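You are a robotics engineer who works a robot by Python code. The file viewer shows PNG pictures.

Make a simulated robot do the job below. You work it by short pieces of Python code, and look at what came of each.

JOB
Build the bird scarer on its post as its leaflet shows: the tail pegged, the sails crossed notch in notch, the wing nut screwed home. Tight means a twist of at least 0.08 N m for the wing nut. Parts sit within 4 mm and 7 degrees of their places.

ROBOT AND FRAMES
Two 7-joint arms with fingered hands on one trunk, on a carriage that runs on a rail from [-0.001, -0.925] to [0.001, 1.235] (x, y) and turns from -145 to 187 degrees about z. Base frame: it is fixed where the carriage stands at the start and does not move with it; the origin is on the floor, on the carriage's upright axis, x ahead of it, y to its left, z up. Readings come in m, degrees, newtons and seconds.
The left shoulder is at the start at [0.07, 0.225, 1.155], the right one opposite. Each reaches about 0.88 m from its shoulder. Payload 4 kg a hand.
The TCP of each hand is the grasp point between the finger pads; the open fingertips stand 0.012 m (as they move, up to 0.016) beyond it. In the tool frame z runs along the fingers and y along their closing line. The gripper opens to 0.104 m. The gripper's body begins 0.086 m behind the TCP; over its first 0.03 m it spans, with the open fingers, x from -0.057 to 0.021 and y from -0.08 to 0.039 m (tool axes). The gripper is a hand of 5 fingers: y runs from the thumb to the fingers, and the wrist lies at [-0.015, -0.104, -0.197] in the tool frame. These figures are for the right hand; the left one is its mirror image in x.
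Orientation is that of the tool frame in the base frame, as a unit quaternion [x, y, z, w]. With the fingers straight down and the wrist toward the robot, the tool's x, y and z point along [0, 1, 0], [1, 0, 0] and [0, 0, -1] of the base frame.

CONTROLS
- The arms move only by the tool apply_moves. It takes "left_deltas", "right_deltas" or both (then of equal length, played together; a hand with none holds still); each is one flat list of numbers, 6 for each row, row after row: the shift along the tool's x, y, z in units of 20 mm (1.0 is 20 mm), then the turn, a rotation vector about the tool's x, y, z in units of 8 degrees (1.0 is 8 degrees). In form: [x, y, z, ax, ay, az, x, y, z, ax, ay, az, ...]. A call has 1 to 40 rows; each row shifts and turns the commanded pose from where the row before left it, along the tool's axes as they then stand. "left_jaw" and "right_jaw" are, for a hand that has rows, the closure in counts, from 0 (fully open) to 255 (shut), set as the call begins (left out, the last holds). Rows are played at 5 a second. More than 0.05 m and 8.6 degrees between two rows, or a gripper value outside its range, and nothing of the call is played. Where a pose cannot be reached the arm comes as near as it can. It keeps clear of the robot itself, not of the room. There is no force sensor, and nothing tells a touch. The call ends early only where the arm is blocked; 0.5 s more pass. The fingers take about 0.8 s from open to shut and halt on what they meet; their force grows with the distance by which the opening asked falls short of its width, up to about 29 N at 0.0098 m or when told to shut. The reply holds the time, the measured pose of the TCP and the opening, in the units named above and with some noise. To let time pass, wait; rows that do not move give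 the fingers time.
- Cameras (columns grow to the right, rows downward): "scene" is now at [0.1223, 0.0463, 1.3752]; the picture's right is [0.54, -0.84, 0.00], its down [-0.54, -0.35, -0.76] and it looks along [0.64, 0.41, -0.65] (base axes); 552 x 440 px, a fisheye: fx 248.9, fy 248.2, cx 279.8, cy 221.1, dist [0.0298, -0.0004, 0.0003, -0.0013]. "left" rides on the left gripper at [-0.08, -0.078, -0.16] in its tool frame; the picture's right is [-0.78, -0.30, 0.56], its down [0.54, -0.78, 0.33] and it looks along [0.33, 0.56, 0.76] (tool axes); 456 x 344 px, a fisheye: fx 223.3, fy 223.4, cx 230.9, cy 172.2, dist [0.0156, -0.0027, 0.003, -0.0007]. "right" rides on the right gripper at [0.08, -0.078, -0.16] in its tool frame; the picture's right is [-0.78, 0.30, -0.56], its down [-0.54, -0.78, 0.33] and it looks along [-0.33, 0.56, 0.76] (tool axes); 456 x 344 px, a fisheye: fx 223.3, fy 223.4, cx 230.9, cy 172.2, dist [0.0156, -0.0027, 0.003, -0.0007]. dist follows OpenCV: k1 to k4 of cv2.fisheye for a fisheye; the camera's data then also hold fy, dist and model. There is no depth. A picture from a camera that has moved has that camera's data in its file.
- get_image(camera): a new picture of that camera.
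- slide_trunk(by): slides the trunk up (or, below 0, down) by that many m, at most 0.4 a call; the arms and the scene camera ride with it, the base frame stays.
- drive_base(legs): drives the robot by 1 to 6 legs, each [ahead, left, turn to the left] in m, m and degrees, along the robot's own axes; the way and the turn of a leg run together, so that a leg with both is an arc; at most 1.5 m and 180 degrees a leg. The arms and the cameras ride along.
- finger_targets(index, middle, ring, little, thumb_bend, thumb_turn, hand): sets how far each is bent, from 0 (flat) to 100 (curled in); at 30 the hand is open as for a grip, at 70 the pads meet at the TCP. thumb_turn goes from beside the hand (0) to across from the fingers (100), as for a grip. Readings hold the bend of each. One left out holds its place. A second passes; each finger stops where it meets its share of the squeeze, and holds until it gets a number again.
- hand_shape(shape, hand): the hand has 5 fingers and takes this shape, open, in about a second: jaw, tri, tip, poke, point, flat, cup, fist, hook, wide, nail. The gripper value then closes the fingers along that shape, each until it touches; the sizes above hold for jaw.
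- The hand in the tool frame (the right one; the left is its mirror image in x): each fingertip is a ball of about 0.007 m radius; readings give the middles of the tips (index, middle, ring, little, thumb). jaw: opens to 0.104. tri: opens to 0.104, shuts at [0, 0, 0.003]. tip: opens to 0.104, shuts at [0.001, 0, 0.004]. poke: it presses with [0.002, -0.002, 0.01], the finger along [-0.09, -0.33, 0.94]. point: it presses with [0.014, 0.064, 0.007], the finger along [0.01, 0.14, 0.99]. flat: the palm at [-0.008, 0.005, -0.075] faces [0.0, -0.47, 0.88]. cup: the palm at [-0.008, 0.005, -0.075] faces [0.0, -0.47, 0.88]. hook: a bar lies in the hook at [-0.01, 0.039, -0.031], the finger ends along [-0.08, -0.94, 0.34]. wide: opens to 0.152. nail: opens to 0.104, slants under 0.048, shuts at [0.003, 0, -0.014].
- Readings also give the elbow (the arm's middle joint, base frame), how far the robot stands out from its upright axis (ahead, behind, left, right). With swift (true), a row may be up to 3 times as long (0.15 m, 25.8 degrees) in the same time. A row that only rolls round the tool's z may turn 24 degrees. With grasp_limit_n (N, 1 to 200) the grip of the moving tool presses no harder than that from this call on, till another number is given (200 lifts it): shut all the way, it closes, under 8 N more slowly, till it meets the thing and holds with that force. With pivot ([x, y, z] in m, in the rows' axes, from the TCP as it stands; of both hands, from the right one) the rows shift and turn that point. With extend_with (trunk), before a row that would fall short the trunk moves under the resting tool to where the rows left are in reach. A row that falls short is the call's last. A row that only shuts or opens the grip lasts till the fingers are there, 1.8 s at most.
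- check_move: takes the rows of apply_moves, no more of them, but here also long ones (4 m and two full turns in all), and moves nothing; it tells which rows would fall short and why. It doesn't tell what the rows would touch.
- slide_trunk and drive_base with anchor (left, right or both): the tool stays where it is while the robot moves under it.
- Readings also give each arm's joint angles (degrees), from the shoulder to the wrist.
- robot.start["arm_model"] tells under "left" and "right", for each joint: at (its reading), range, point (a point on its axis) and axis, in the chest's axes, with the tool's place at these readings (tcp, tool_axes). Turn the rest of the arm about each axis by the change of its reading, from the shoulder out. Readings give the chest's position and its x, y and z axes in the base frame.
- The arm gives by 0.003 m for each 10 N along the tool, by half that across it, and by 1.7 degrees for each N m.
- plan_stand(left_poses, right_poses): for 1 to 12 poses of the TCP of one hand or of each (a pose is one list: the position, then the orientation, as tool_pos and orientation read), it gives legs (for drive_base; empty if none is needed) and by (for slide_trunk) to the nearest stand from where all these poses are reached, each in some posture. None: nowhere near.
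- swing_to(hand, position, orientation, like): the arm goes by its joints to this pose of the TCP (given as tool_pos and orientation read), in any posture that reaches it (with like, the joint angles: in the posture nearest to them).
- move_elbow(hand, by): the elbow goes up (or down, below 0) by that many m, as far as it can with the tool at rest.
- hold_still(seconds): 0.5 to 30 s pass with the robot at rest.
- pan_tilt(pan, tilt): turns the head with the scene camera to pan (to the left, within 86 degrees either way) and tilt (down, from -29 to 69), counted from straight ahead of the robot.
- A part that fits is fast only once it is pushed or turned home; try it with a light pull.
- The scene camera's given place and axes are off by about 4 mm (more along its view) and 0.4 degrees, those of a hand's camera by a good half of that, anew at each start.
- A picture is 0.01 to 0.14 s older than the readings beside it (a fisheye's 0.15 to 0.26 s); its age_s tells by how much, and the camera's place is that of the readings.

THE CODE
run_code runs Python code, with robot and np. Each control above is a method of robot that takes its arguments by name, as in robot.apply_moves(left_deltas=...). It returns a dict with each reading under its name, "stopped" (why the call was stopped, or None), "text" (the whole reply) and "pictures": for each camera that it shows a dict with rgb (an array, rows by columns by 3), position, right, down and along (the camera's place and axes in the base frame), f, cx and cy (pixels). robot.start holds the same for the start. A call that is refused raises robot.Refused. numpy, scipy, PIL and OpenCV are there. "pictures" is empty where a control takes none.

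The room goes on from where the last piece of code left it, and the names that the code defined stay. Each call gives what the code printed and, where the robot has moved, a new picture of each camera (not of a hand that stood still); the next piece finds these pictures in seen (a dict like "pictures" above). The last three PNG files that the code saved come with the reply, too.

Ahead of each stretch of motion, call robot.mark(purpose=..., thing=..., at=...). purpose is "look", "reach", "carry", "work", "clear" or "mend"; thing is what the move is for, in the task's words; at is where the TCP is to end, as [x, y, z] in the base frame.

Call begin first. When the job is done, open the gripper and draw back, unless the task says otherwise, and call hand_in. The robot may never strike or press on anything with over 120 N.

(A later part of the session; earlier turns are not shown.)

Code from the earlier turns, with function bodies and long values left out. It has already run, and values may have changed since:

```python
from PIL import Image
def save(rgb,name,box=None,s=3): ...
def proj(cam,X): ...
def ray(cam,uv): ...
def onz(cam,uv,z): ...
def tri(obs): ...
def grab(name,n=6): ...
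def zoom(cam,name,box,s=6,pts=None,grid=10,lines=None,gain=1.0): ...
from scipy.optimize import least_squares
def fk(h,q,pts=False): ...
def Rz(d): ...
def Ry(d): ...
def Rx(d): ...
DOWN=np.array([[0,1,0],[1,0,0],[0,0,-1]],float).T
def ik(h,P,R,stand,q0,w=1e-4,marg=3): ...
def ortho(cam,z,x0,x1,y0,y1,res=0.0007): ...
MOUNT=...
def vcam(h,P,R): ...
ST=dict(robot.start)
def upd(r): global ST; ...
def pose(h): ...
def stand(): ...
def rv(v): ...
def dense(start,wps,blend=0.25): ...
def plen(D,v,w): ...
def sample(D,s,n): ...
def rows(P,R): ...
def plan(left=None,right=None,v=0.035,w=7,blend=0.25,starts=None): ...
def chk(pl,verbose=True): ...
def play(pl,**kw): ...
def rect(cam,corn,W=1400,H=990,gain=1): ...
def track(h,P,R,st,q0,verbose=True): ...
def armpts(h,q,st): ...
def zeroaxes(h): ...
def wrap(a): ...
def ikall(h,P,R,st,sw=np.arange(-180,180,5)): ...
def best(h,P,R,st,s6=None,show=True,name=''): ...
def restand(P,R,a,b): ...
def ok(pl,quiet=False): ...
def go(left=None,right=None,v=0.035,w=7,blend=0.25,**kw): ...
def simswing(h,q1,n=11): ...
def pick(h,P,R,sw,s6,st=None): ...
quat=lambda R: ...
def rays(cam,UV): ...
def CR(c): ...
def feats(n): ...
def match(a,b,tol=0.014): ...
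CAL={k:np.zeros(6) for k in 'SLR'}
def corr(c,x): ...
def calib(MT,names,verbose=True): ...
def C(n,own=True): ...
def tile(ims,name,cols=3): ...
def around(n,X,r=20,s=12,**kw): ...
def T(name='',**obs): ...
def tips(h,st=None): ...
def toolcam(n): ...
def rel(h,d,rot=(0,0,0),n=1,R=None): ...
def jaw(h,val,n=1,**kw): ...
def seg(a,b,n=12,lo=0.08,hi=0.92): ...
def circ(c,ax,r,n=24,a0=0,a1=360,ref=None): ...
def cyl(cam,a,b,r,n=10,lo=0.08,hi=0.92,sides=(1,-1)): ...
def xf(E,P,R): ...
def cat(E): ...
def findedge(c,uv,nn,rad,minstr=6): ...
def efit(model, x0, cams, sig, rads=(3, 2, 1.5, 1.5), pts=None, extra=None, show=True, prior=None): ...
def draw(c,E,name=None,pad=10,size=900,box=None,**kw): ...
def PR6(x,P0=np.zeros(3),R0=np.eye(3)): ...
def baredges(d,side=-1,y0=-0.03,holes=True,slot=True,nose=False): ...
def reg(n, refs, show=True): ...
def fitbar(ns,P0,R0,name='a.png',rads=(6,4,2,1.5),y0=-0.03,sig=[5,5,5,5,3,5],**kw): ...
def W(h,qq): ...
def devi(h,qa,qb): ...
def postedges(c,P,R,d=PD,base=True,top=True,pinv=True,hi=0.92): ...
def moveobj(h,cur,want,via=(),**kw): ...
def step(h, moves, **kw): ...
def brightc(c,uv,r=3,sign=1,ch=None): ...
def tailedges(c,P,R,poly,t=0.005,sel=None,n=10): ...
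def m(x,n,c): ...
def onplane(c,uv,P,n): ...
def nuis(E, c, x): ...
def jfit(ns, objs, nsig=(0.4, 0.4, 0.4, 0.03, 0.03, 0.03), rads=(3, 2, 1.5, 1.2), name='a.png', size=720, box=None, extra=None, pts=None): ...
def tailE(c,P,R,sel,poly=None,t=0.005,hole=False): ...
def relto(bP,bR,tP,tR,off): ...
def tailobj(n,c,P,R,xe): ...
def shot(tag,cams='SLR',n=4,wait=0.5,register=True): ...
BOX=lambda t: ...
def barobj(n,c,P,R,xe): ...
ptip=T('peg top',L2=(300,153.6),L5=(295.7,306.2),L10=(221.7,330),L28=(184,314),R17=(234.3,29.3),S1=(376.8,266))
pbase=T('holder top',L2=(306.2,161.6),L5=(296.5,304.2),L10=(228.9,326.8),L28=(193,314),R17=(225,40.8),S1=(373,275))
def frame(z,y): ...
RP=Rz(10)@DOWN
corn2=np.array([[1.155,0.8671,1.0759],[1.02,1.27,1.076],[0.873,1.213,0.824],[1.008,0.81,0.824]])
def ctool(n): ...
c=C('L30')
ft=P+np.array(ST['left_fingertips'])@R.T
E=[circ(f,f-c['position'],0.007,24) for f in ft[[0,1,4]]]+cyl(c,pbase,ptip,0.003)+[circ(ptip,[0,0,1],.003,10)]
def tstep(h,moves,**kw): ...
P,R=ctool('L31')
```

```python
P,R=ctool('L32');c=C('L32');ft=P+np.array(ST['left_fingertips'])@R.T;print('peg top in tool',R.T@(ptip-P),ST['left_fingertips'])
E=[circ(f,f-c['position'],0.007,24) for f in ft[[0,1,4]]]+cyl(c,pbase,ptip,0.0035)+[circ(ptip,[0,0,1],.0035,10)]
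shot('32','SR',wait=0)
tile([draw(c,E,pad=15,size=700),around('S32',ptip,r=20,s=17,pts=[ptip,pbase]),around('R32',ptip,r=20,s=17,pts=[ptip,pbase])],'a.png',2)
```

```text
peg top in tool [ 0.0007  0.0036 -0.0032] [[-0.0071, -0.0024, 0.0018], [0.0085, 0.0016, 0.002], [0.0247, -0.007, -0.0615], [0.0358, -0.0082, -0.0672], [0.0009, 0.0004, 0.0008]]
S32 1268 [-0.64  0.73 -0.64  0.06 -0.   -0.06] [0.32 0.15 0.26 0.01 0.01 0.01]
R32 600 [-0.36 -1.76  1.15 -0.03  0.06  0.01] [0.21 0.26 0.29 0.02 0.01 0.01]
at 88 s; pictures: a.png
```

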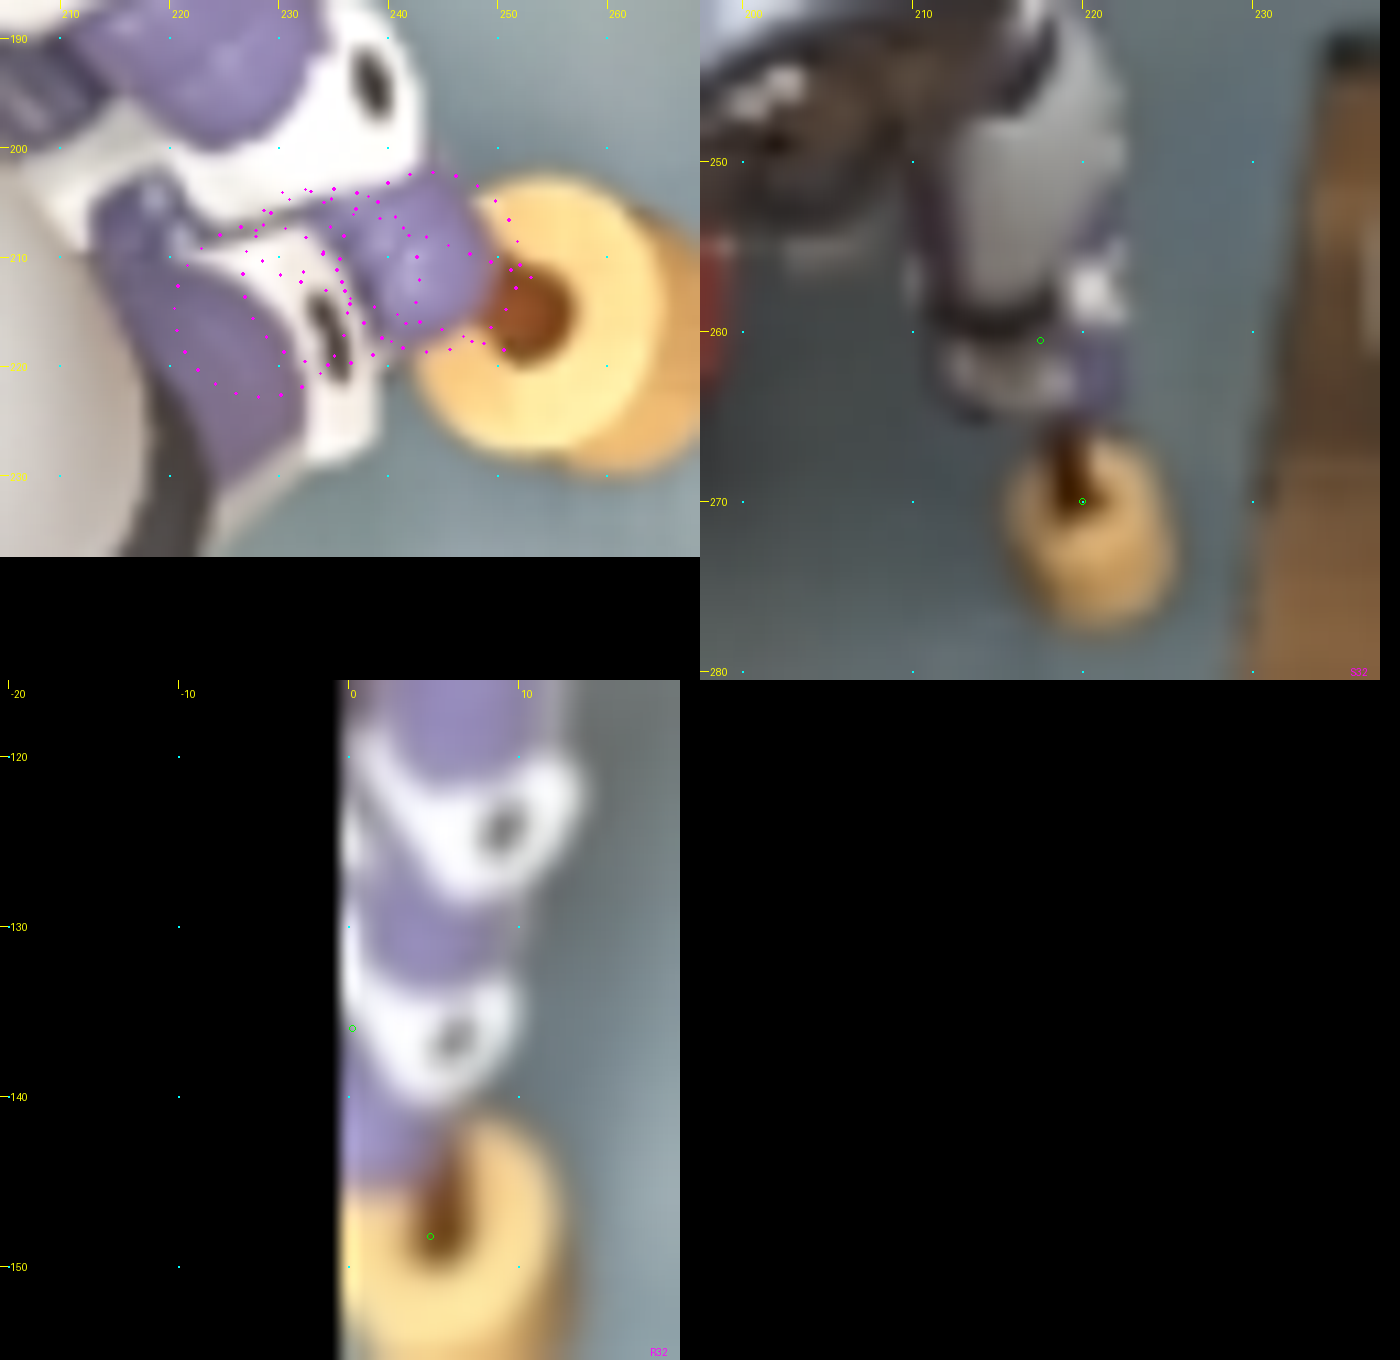

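```python
robot.mark(purpose='mend',thing='peg',at=[0.592,0.541,0.903])
upd(robot.finger_targets(thumb_bend=55,hand='left'));print(np.round(np.array(ST['left_fingertips'])*1000,1))
shot('33','L',wait=0,register=False)
step('left',[([0,0,20],[0,0,0],4)])
shot('34','SL');P,R=ctool('L34');print('peg top in tool',R.T@(ptip-P))
tile([zoom(C('L33'),None,(205,175,285,255),9),zoom(C('L34'),None,(205,175,285,255),9,pts=[ptip,pbase]),around('S34',ptip,r=20,s=17,pts=[ptip,pbase])],'a.png',2)
```

```text
[[ -4.3  -8.6  -0.9]
 [ 10.   -5.4  -2. ]
 [ 24.7  -7.5 -64.4]
 [ 35.3  -7.2 -68.9]
 [  3.9 -25.7   2.2]]
left moved mm [ 2.5 -1.3 18.6] at [0.5939 0.5414 0.9034] w 0.0051 t 90.1
S34 1244 [-0.83  0.34 -0.48  0.03  0.   -0.06] [0.32 0.15 0.27 0.01 0.01 0.01]
L34 496 [ 0.27 -0.53 -0.16  0.06 -0.03  0.02] [0.26 0.2  0.23 0.03 0.02 0.02]
peg top in tool [0.0003 0.0014 0.0164]
at 91 s; pictures: scene, left, a.png
```

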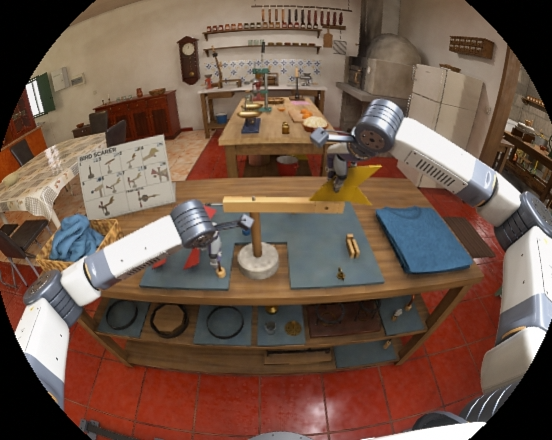

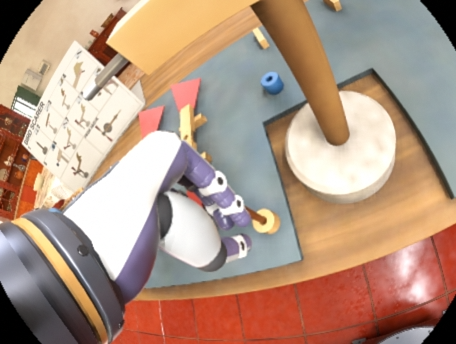

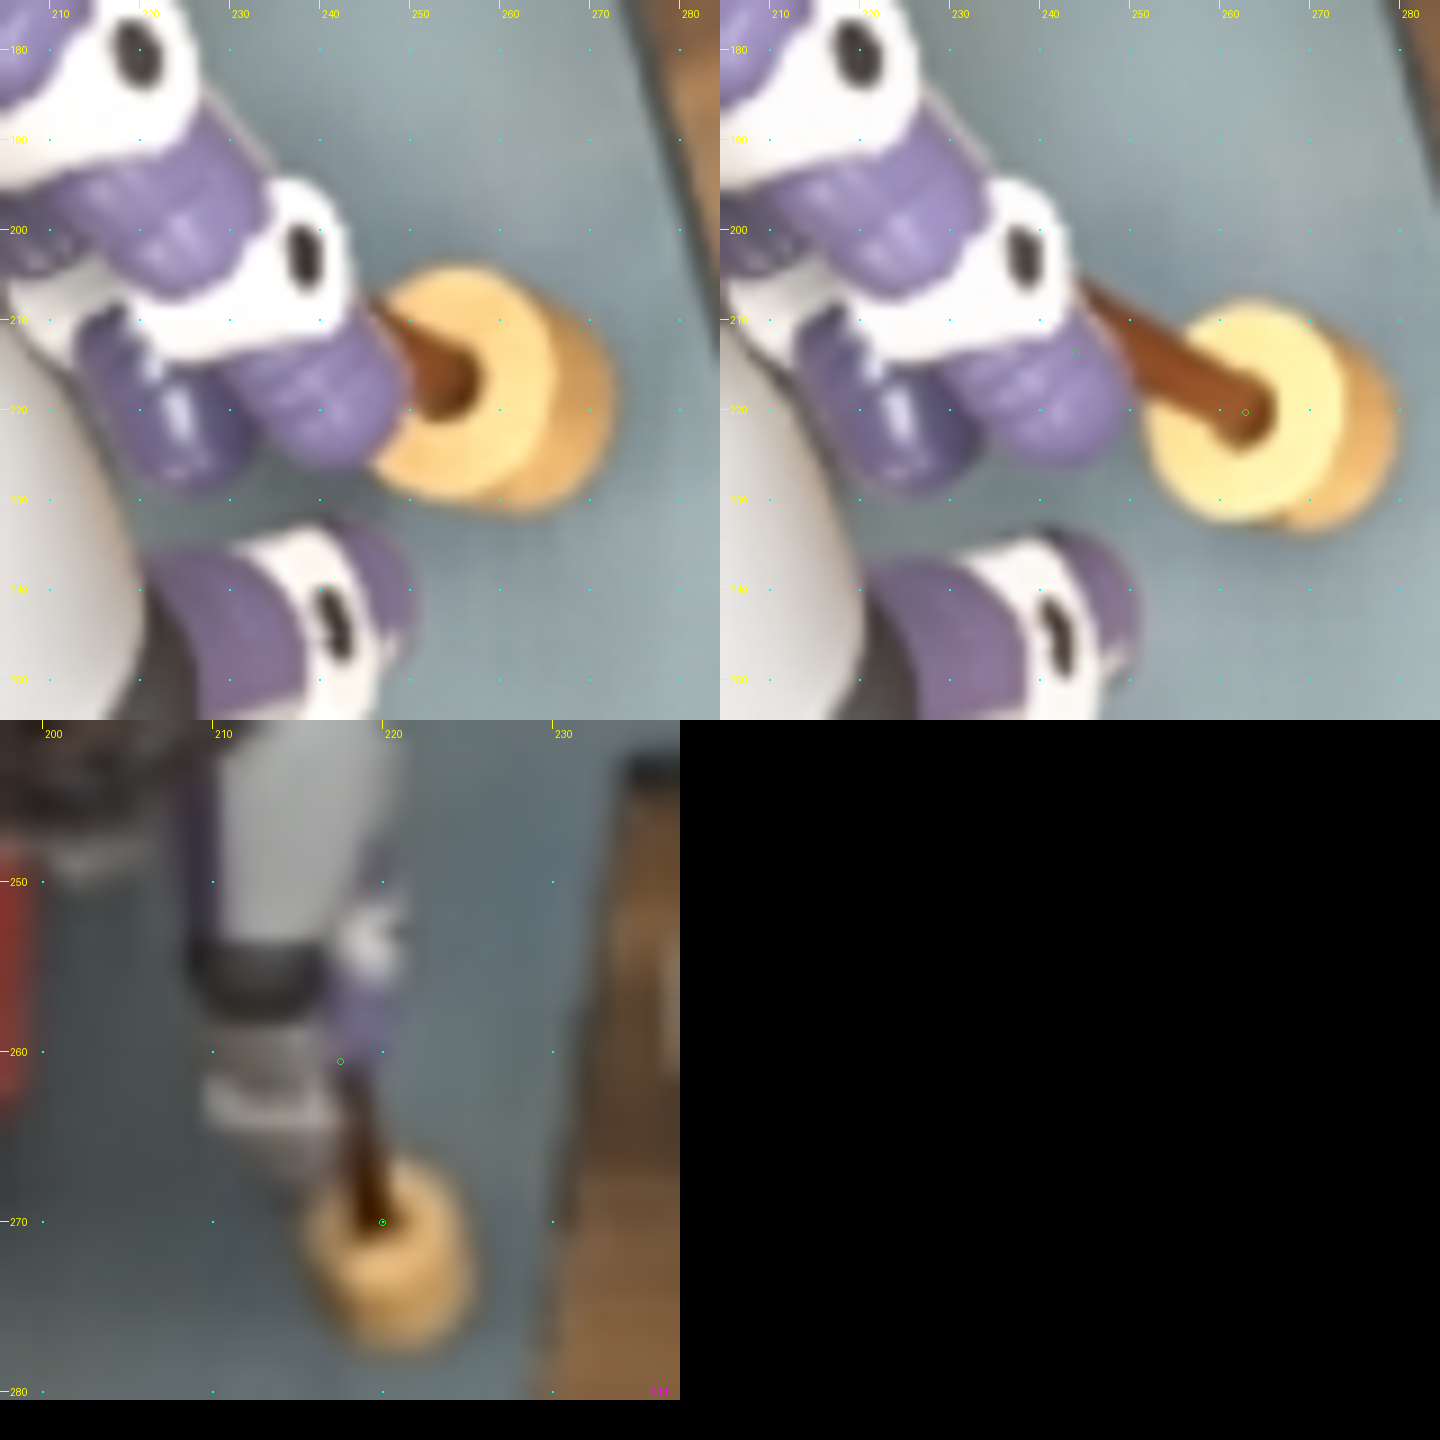

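```python
upd(robot.hand_shape(shape='tip',hand='left'));print(np.round(np.array(ST['left_fingertips'])*1000,1))
jaw('left',200,n=1)
shot('35','SLR');P,R=ctool('L35')
tile([zoom(C('L35'),None,(205,175,285,255),9,pts=[ptip,pbase],grid=5),around('R35',ptip,r=20,s=17,pts=[ptip,pbase],grid=5),around('S35',ptip,r=20,s=17,pts=[ptip,pbase],grid=5)],'a.png',2)
```

```text
[[ -1.9  56.3   4.5]
 [  7.9  -4.4 -46.9]
 [ 25.6  -6.9 -56.7]
 [ 36.1  -9.  -63.8]
 [  0.1 -57.1   2.4]]
left width 0.0222 [62.0, 93.0, 95.0, 96.0, 61.0, 100.0] [[-0.4, 17.0, 4.1], [7.9, -4.4, -46.9], [24.6, -7.7, -56.5], [36.5, -9.5, -62.3], [0.1, -18.8, 3.3]]
S35 1239 [-0.78  0.28 -0.69  0.03  0.01 -0.07] [0.32 0.16 0.26 0.01 0.01 0.01]
L35 466 [ 0.31 -0.57 -0.18  0.04 -0.04  0.03] [0.27 0.2  0.24 0.03 0.02 0.02]
R35 595 [-0.15 -1.43  0.4  -0.05  0.05  0.07] [0.22 0.26 0.27 0.02 0.01 0.01]
at 94 s; pictures: scene, left, a.png
```

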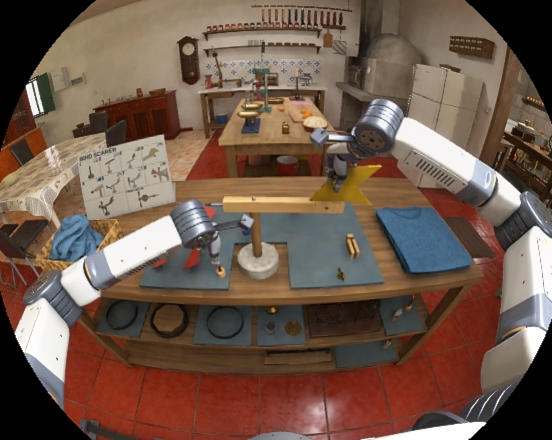

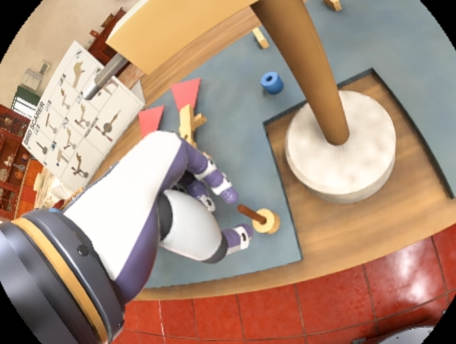

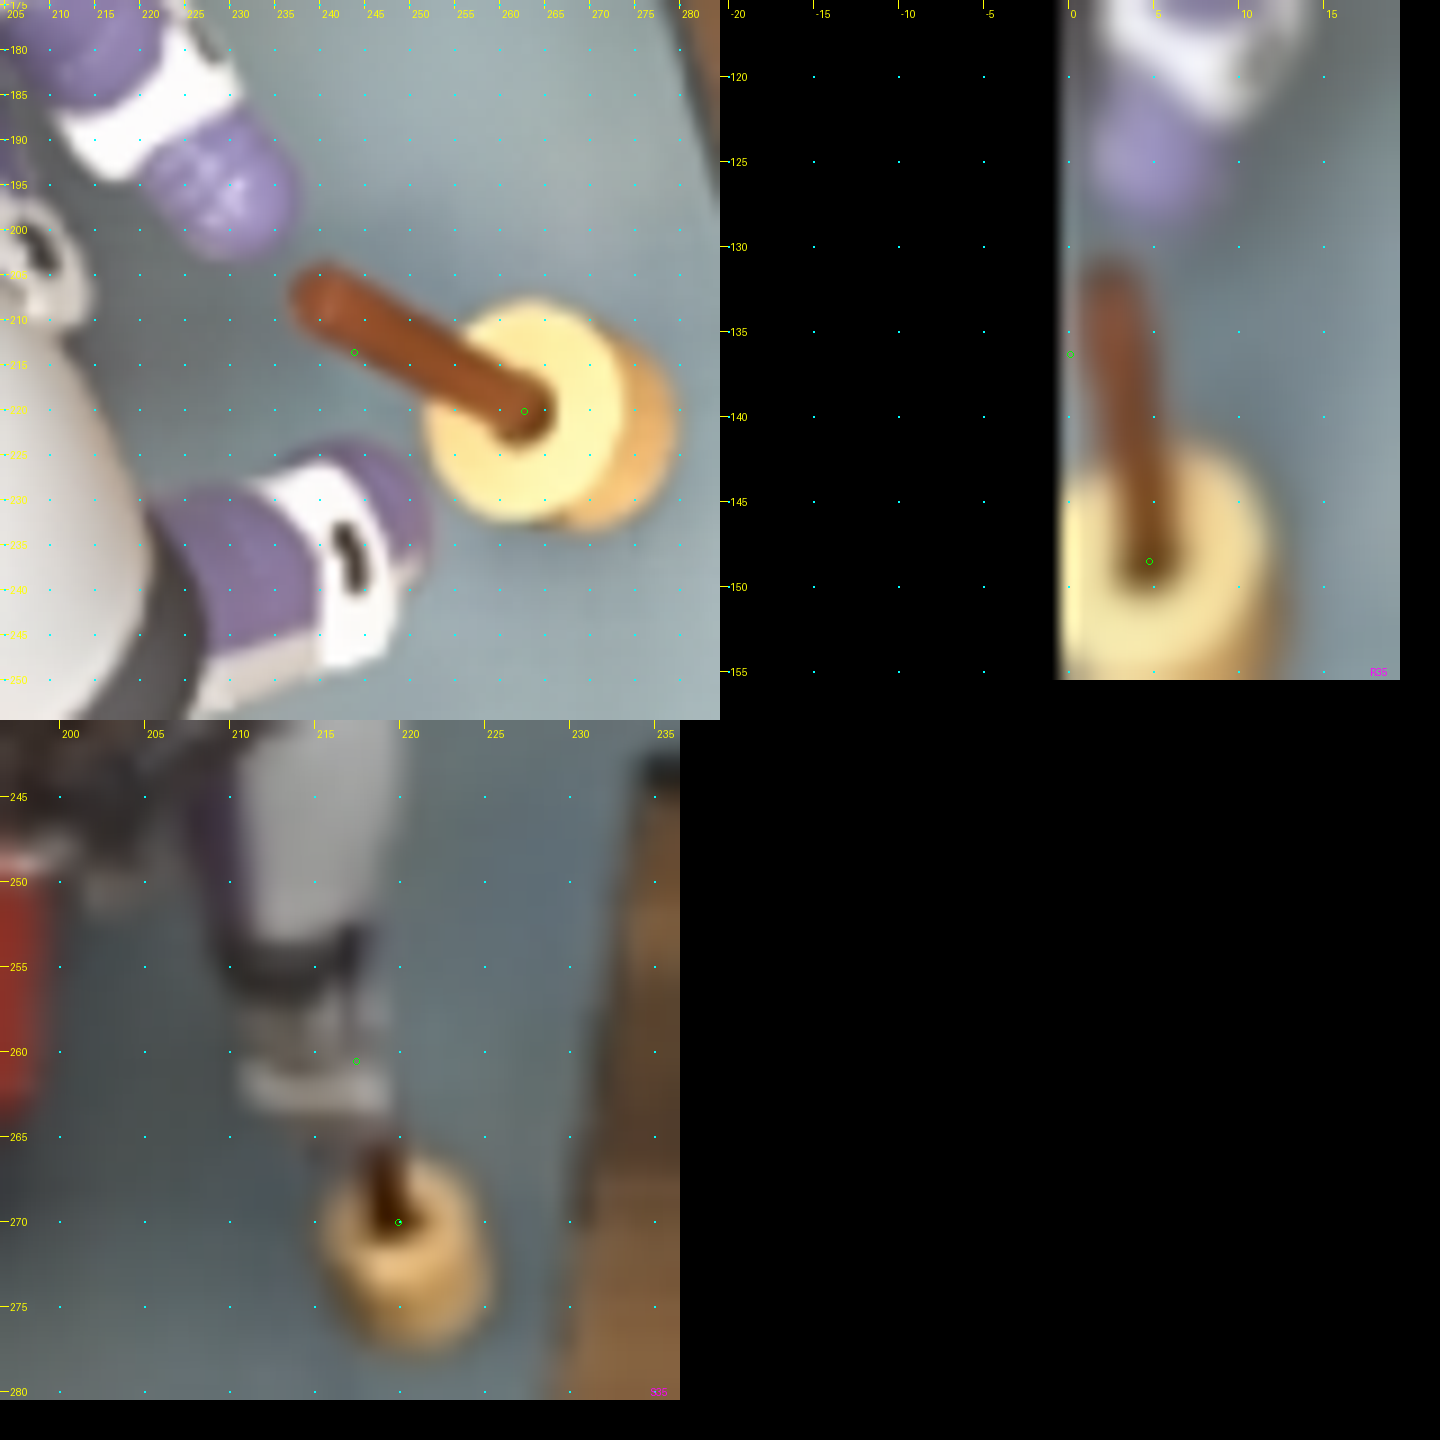

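```python
obs=[(C('L35'),(240.0,207.4)),(C('R35'),(2.3,132.6))]
s=least_squares(lambda x:np.r_[np.concatenate([proj(c,x)[0]-uv for c,uv in obs]),(x[2]-0.8865)*1000],ptip);pt2=s.x;print(pt2,s.fun,R.T@(pt2-P))
ax=pt2-(pbase-[0,0,0.008]);ax/=np.linalg.norm(ax);print(ax)
Rw=frame(-(ax+[-0.025,0,0]),R[:,1]);Pw=pt2-Rw@[0.0003,0.0003,-0.005]
Pr,Rr=pose('left');Q=Rw@R.T
robot.mark(purpose='reach',thing='peg',at=Pw.tolist())
go(left=[(Pr+(Pw-P)-Rw[:,2]*0.015,Q@Rr),(Pr+(Pw-P),Q@Rr)],v=0.005,w=2.5,blend=0)
shot('36','L');P,R=ctool('L36');print('peg top in tool',R.T@(pt2-P),np.round(np.array(ST['left_fingertips'])[[0,4]]*1000,1))
c=C('L36');ft=P+np.array(ST['left_fingertips'])@R.T
E=[circ(f,f-c['position'],0.007,24) for f in ft[[0,4]]]+cyl(c,pt2-ax*0.039,pt2,0.0035)+[circ(pt2,ax,.0035,10)]
draw(c,E,'a.png',pad=15,size=900,grid=5)
```

```text
[0.6006 0.5441 0.8865] [-0.0039  0.139   0.2519 -0.0549  0.0384] [0.0018 0.0089 0.016 ]
[0.1563 0.0647 0.9856]
left at [0.5999 0.5443 0.8823] err mm [-1.3  0.4  0.2] deg [ 0.3 -0.1  0.1] w 0.0207 q [ 69.  29. -72.  93.  47. -84.  64.]
L36 242 [-0.29  0.06 -0.34  0.01 -0.09 -0.06] [0.44 0.35 0.34 0.04 0.04 0.03]
peg top in tool [ 0.0009 -0.0005 -0.0038] [[  0.   18.7   4.2]
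 [  0.1 -18.8   3.3]]
at 97 s; pictures: scene, left, a.png
```

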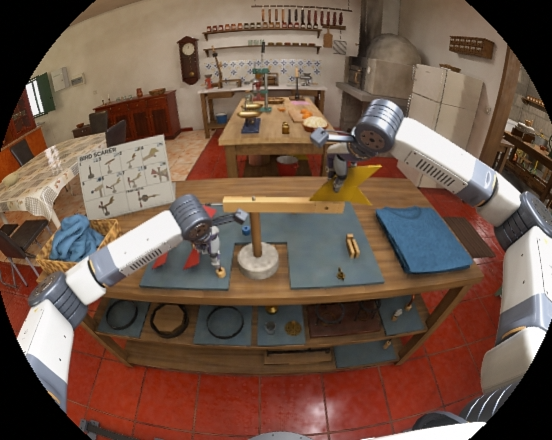

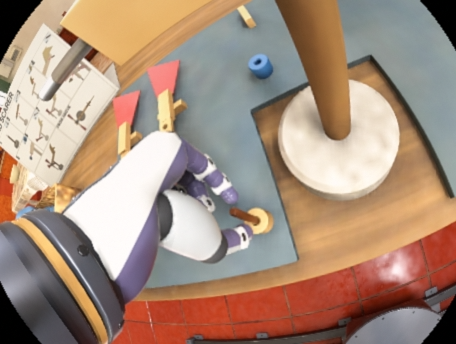

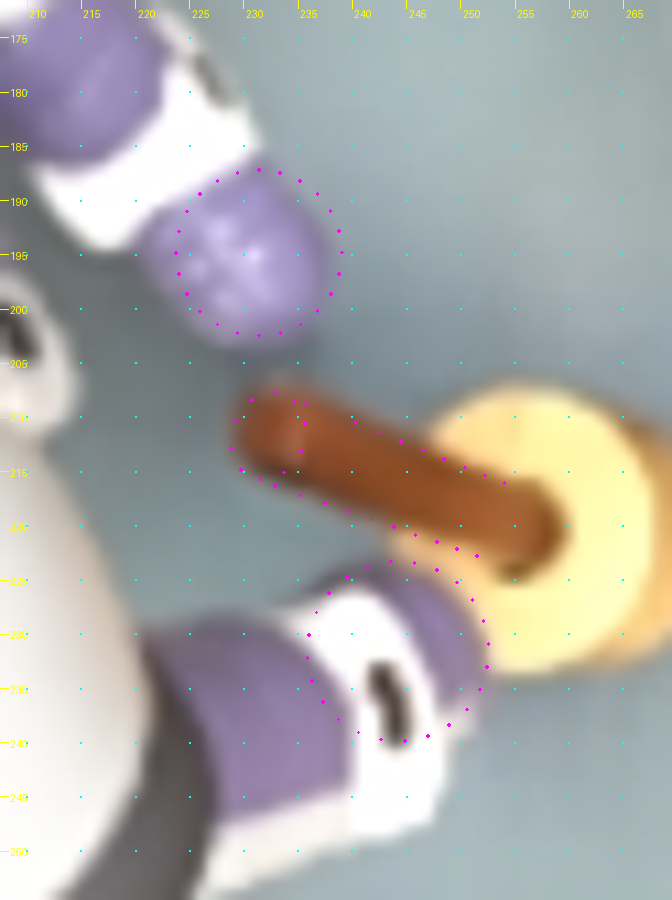

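```python
jaw('left',255,grasp_limit_n=12)
shot('37','L');print(np.round(np.array(ST['left_fingertips'])[[0,4]]*1000,1))
tile([zoom(C(n),None,(205,175,285,255),9) for n in ('L36','L37')],'a.png',2)
```

```text
left width 0.0029 [71.0, 96.0, 98.0, 99.0, 72.0, 100.0] [[-2.8, 2.4, 1.8], [8.9, -4.1, -52.5], [25.0, -7.4, -60.1], [35.8, -6.5, -66.6], [1.1, -5.1, 0.7]]
L37 335 [-0.28  0.29 -0.09 -0.01 -0.12 -0.05] [0.45 0.35 0.35 0.04 0.04 0.03]
[[-1.9  2.7  3.8]
 [ 0.9 -5.4  3.4]]
at 99 s; pictures: scene, left, a.png
```

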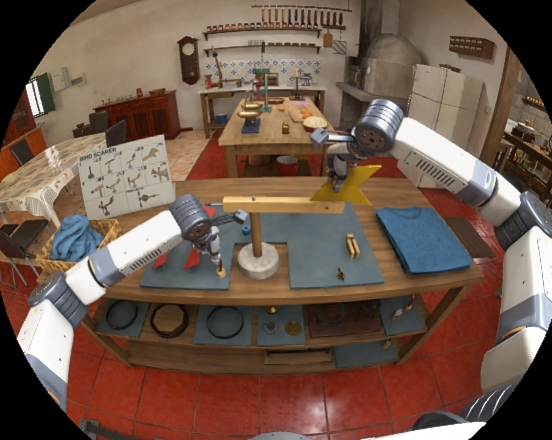

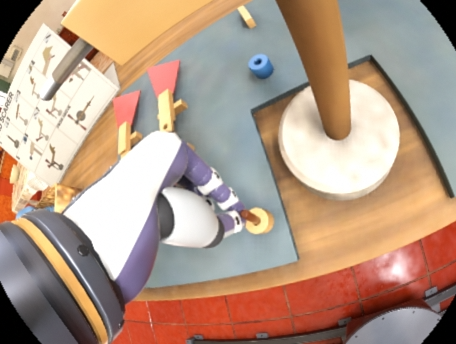

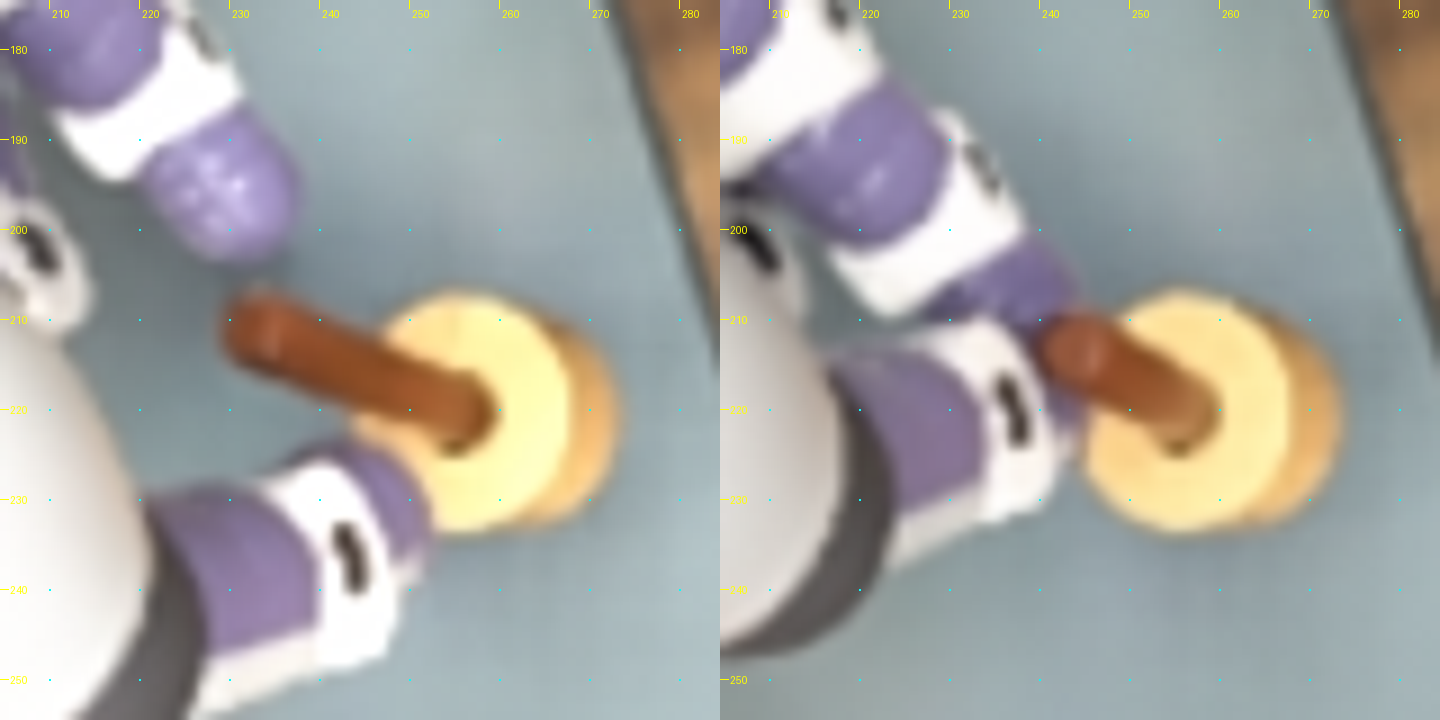

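```python
robot.mark(purpose='mend',thing='peg',at=pose('left')[0].tolist())
jaw('left',205,n=1)
shot('38','SLR');P,R=ctool('L38');print(np.round(np.array(ST['left_fingertips'])[[0,4]]*1000,1))
tile([zoom(C('L38'),None,(205,175,285,255),9,pts=[ptip,pbase],grid=5),around('R38',ptip,r=20,s=17,pts=[ptip,pbase],grid=5),around('S38',ptip,r=20,s=17,pts=[ptip,pbase],grid=5)],'a.png',2)
```

```text
left width 0.0205 [62.0, 93.0, 95.0, 96.0, 61.0, 100.0] [[0.1, 15.9, 4.5], [8.8, -4.0, -47.7], [24.5, -7.1, -56.6], [35.8, -8.8, -62.4], [0.5, -18.4, 3.1]]
S38 1188 [-0.84  0.17 -0.56  0.03  0.   -0.08] [0.33 0.16 0.28 0.01 0.01 0.01]
L38 369 [-0.24  0.19  0.2   0.02 -0.11 -0.07] [0.38 0.31 0.35 0.04 0.04 0.02]
R38 671 [-0.44 -1.51  0.46 -0.05  0.06  0.05] [0.21 0.28 0.31 0.02 0.01 0.01]
[[  0.1  15.9   4.5]
 [ -0.3 -17.6   2.7]]
at 100 s; pictures: scene, left, a.png
```

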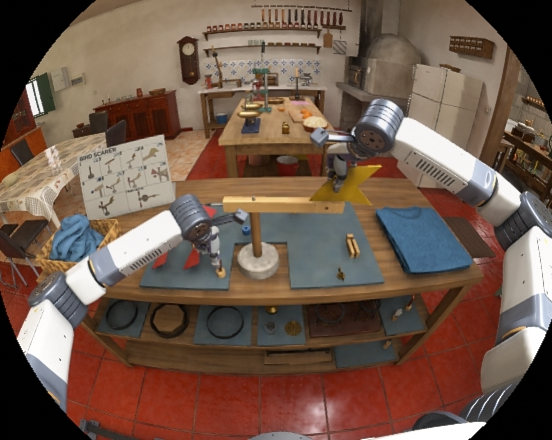

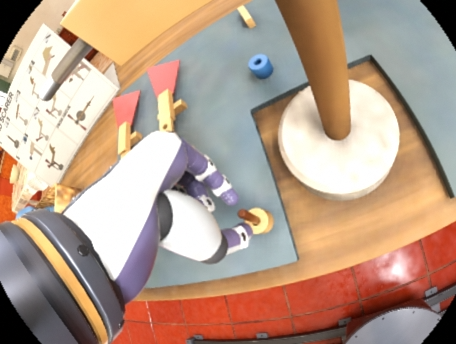

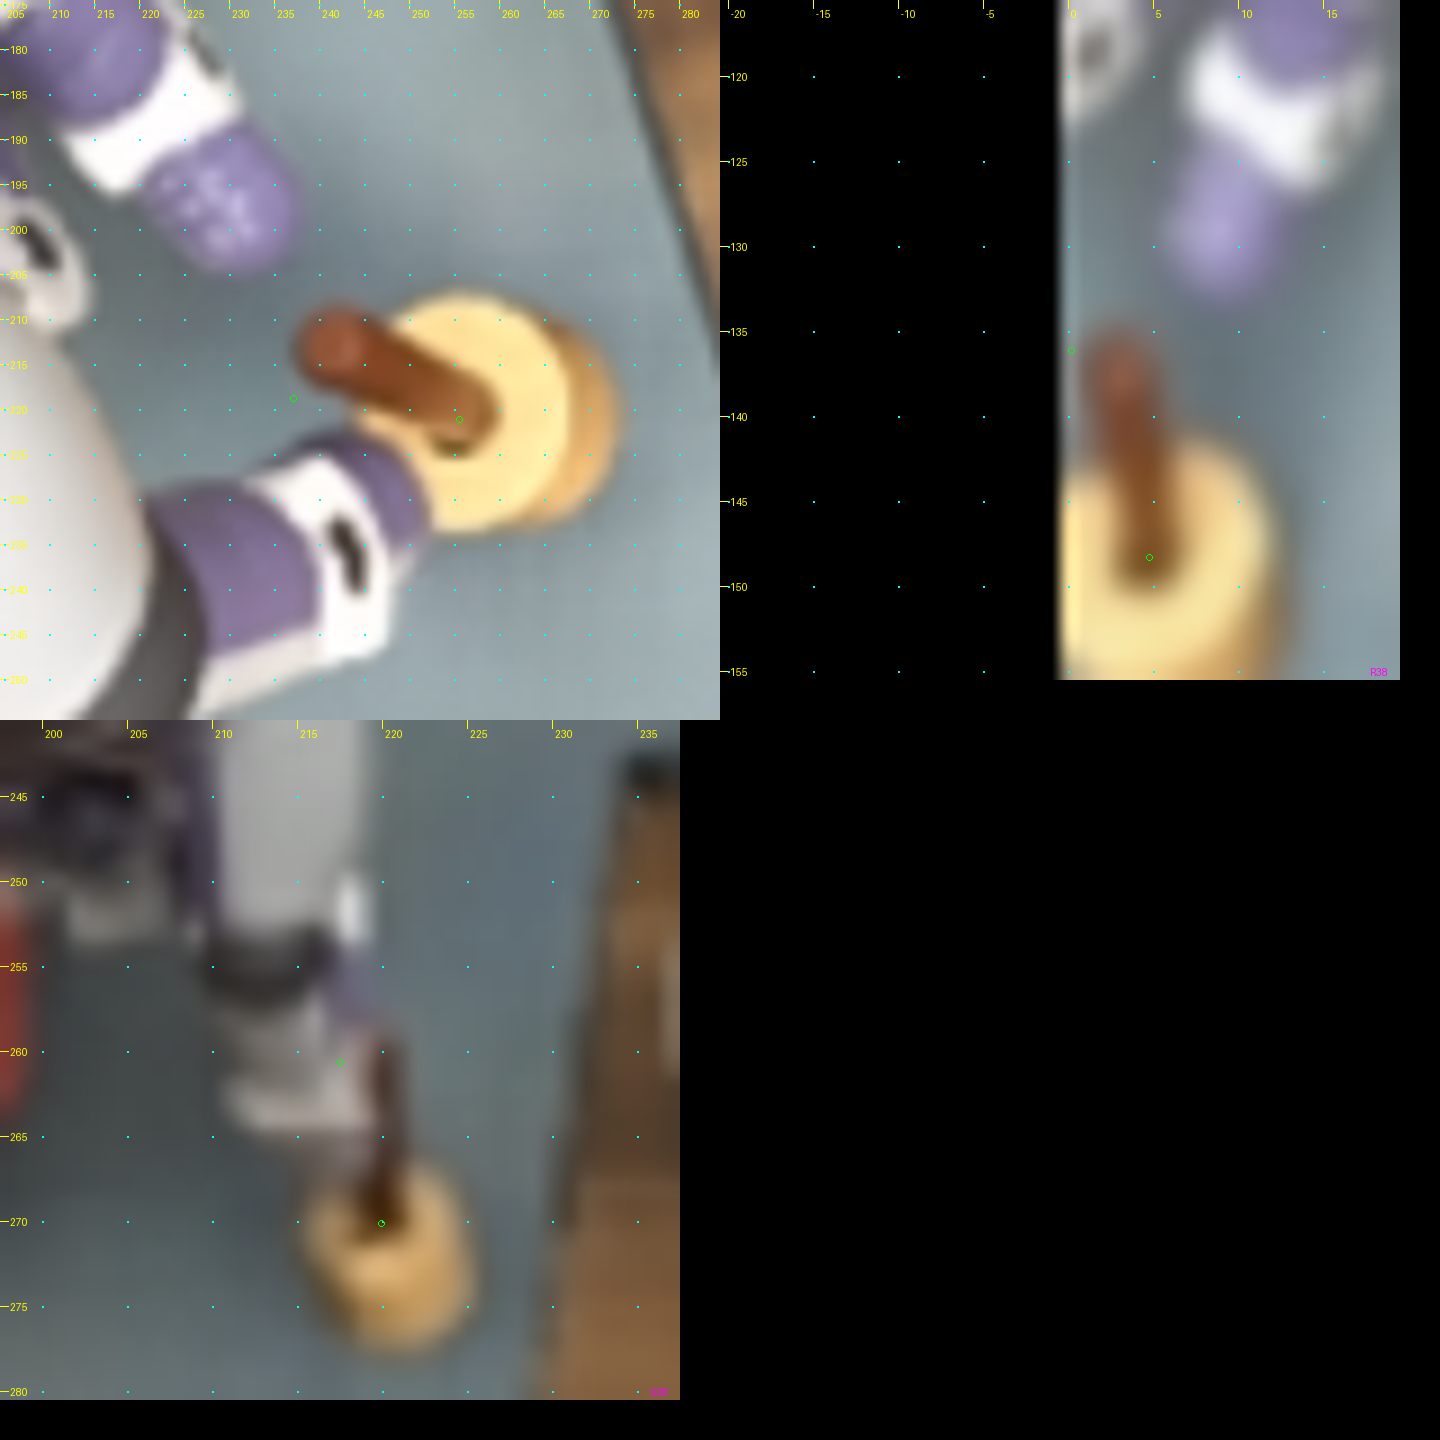

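```python
obs=[(C('L38'),(241.3,213.0)),(C('R38'),(2.8,136.5)),(C('S38'),(220.1,259.8))]
s=least_squares(lambda x:np.r_[np.concatenate([proj(c,x)[0]-uv for c,uv in obs])*[1,1,.5,.5,.5,.5],(x[2]-0.8865)*1000],ptip);pt2=s.x;print(pt2,s.fun,R.T@(pt2-P))
ax=pt2-(pbase-[0,0,0.008]);ax/=np.linalg.norm(ax);print(ax)
Rw=frame(-(ax+[0,0.03,0]),R[:,1]);Pw=pt2-Rw@[0.0013,-0.0005,-0.0055]
Pr,Rr=pose('left');Q=Rw@R.T
go(left=[(Pr+(Pw-P),Q@Rr)],v=0.003,w=2.5,blend=0)
shot('39','L');P,R=ctool('L39');print('peg top in tool',R.T@(pt2-P),np.round(np.array(ST['left_fingertips'])[[0,4]]*1000,1))
c=C('L39');ft=P+np.array(ST['left_fingertips'])@R.T
E=[circ(f,f-c['position'],0.007,24) for f in ft[[0,4]]]+cyl(c,pt2-ax*0.039,pt2,0.0035)+[circ(pt2,ax,.0035,10)]
draw(c,E,'a.png',pad=15,size=900,grid=5)
```

```text
[0.5969 0.5364 0.8865] [ 0.0048  0.0173  0.1959  0.1296 -0.3017 -0.0626  0.0206] [-0.0064 -0.0056 -0.0032]
[ 0.0807 -0.0979  0.9919]
left at [0.5971 0.5362 0.8805] err mm [ 0.9 -0.1 -0.3] deg [-0.1 -0.2 -0.1] w 0.0206 q [ 72.  26. -77.  95.  42. -87.  66.]
L39 437 [-0.98  1.25 -0.58  0.11 -0.07  0.  ] [0.3  0.2  0.27 0.02 0.02 0.02]
peg top in tool [ 0.0016  0.0003 -0.0058] [[  0.1  15.9   4.5]
 [ -0.3 -17.6   2.7]]
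at 102 s; pictures: scene, left, a.png
```

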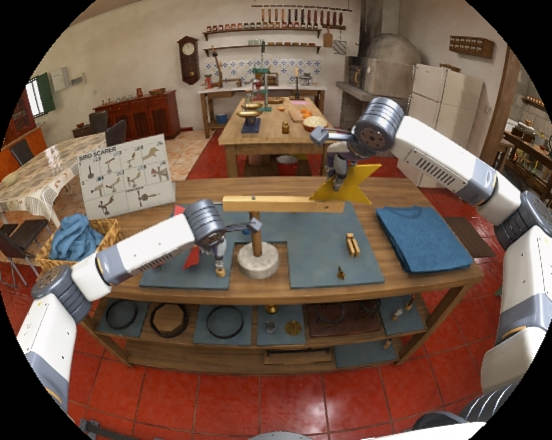

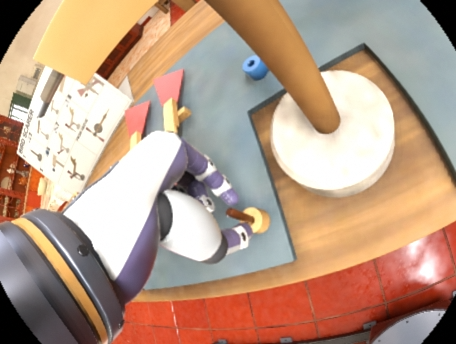

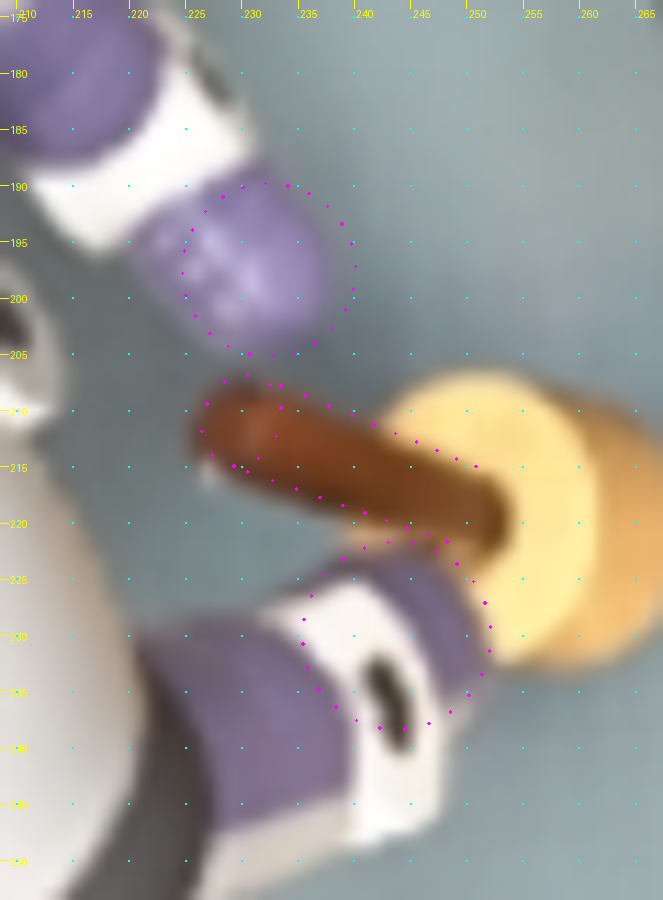

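```python
jaw('left',246,grasp_limit_n=5)
shot('40','L');print(np.round(np.array(ST['left_fingertips'])[[0,4]]*1000,1),ST['left_gripper_width'])
tile([zoom(C(n),None,(205,175,285,255),9) for n in ('L39','L40')],'a.png',2)
```

```text
left width 0.0052 [68.0, 96.0, 98.0, 99.0, 67.0, 100.0] [[-0.9, 8.1, 2.8], [8.9, -3.4, -50.9], [25.1, -7.3, -60.0], [34.9, -8.6, -65.8], [-0.1, -10.8, 3.9]]
L40 411 [-0.45  1.76 -0.49  0.14 -0.09 -0.01] [0.31 0.2  0.28 0.02 0.02 0.02]
[[ -0.9   8.1   2.8]
 [ -0.1 -10.8   3.9]] 0.0051
at 104 s; pictures: scene, left, a.png
```

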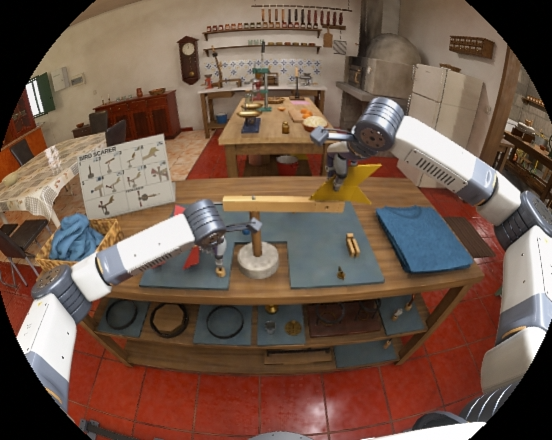

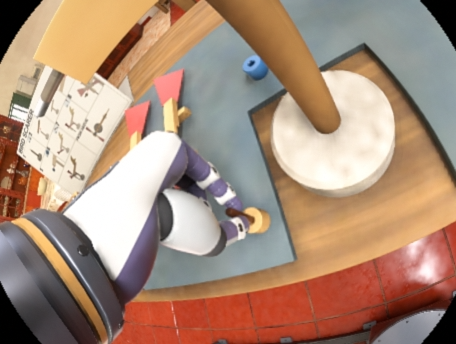

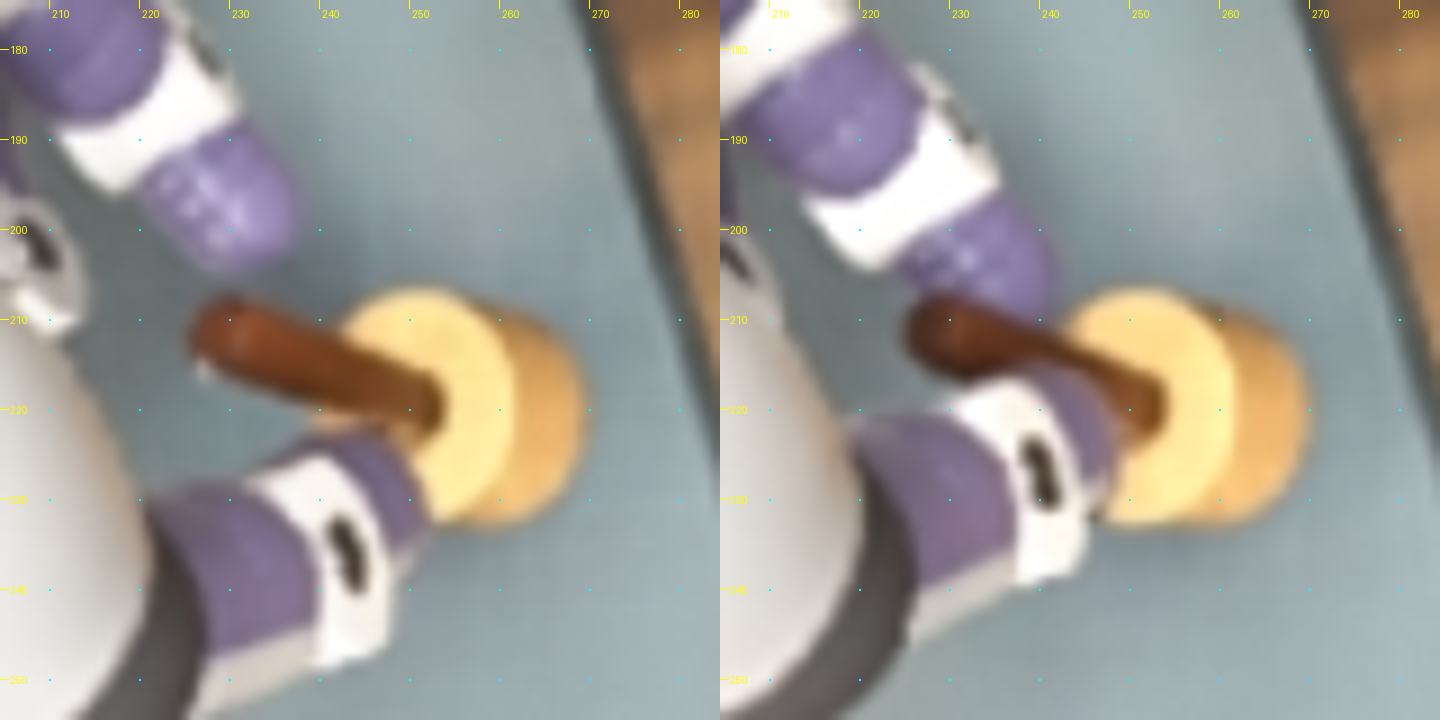

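```python
robot.mark(purpose='carry',thing='peg',at=[0.56,0.53,0.92])
tstep('left',[([0,0,-23],[0,0,0],5)])
shot('41','SL',register=False);print(np.round(np.array(ST['left_fingertips'])[[0,4]]*1000,1),ST['left_gripper_width'])
tile([zoom(C('L41'),None,(205,175,285,255),9),around('S41',ptip,r=20,s=17,pts=[ptip,pbase],grid=5)],'a.png',2)
```

```text
left moved mm [ 0.9 -2.9 23.1] at [0.598  0.5336 0.9034] w 0.005 t 105.6
[[ -0.9   8.1   2.8]
 [ -0.7 -11.1   3.8]] 0.0029
at 106 s; pictures: scene, left, a.png
```

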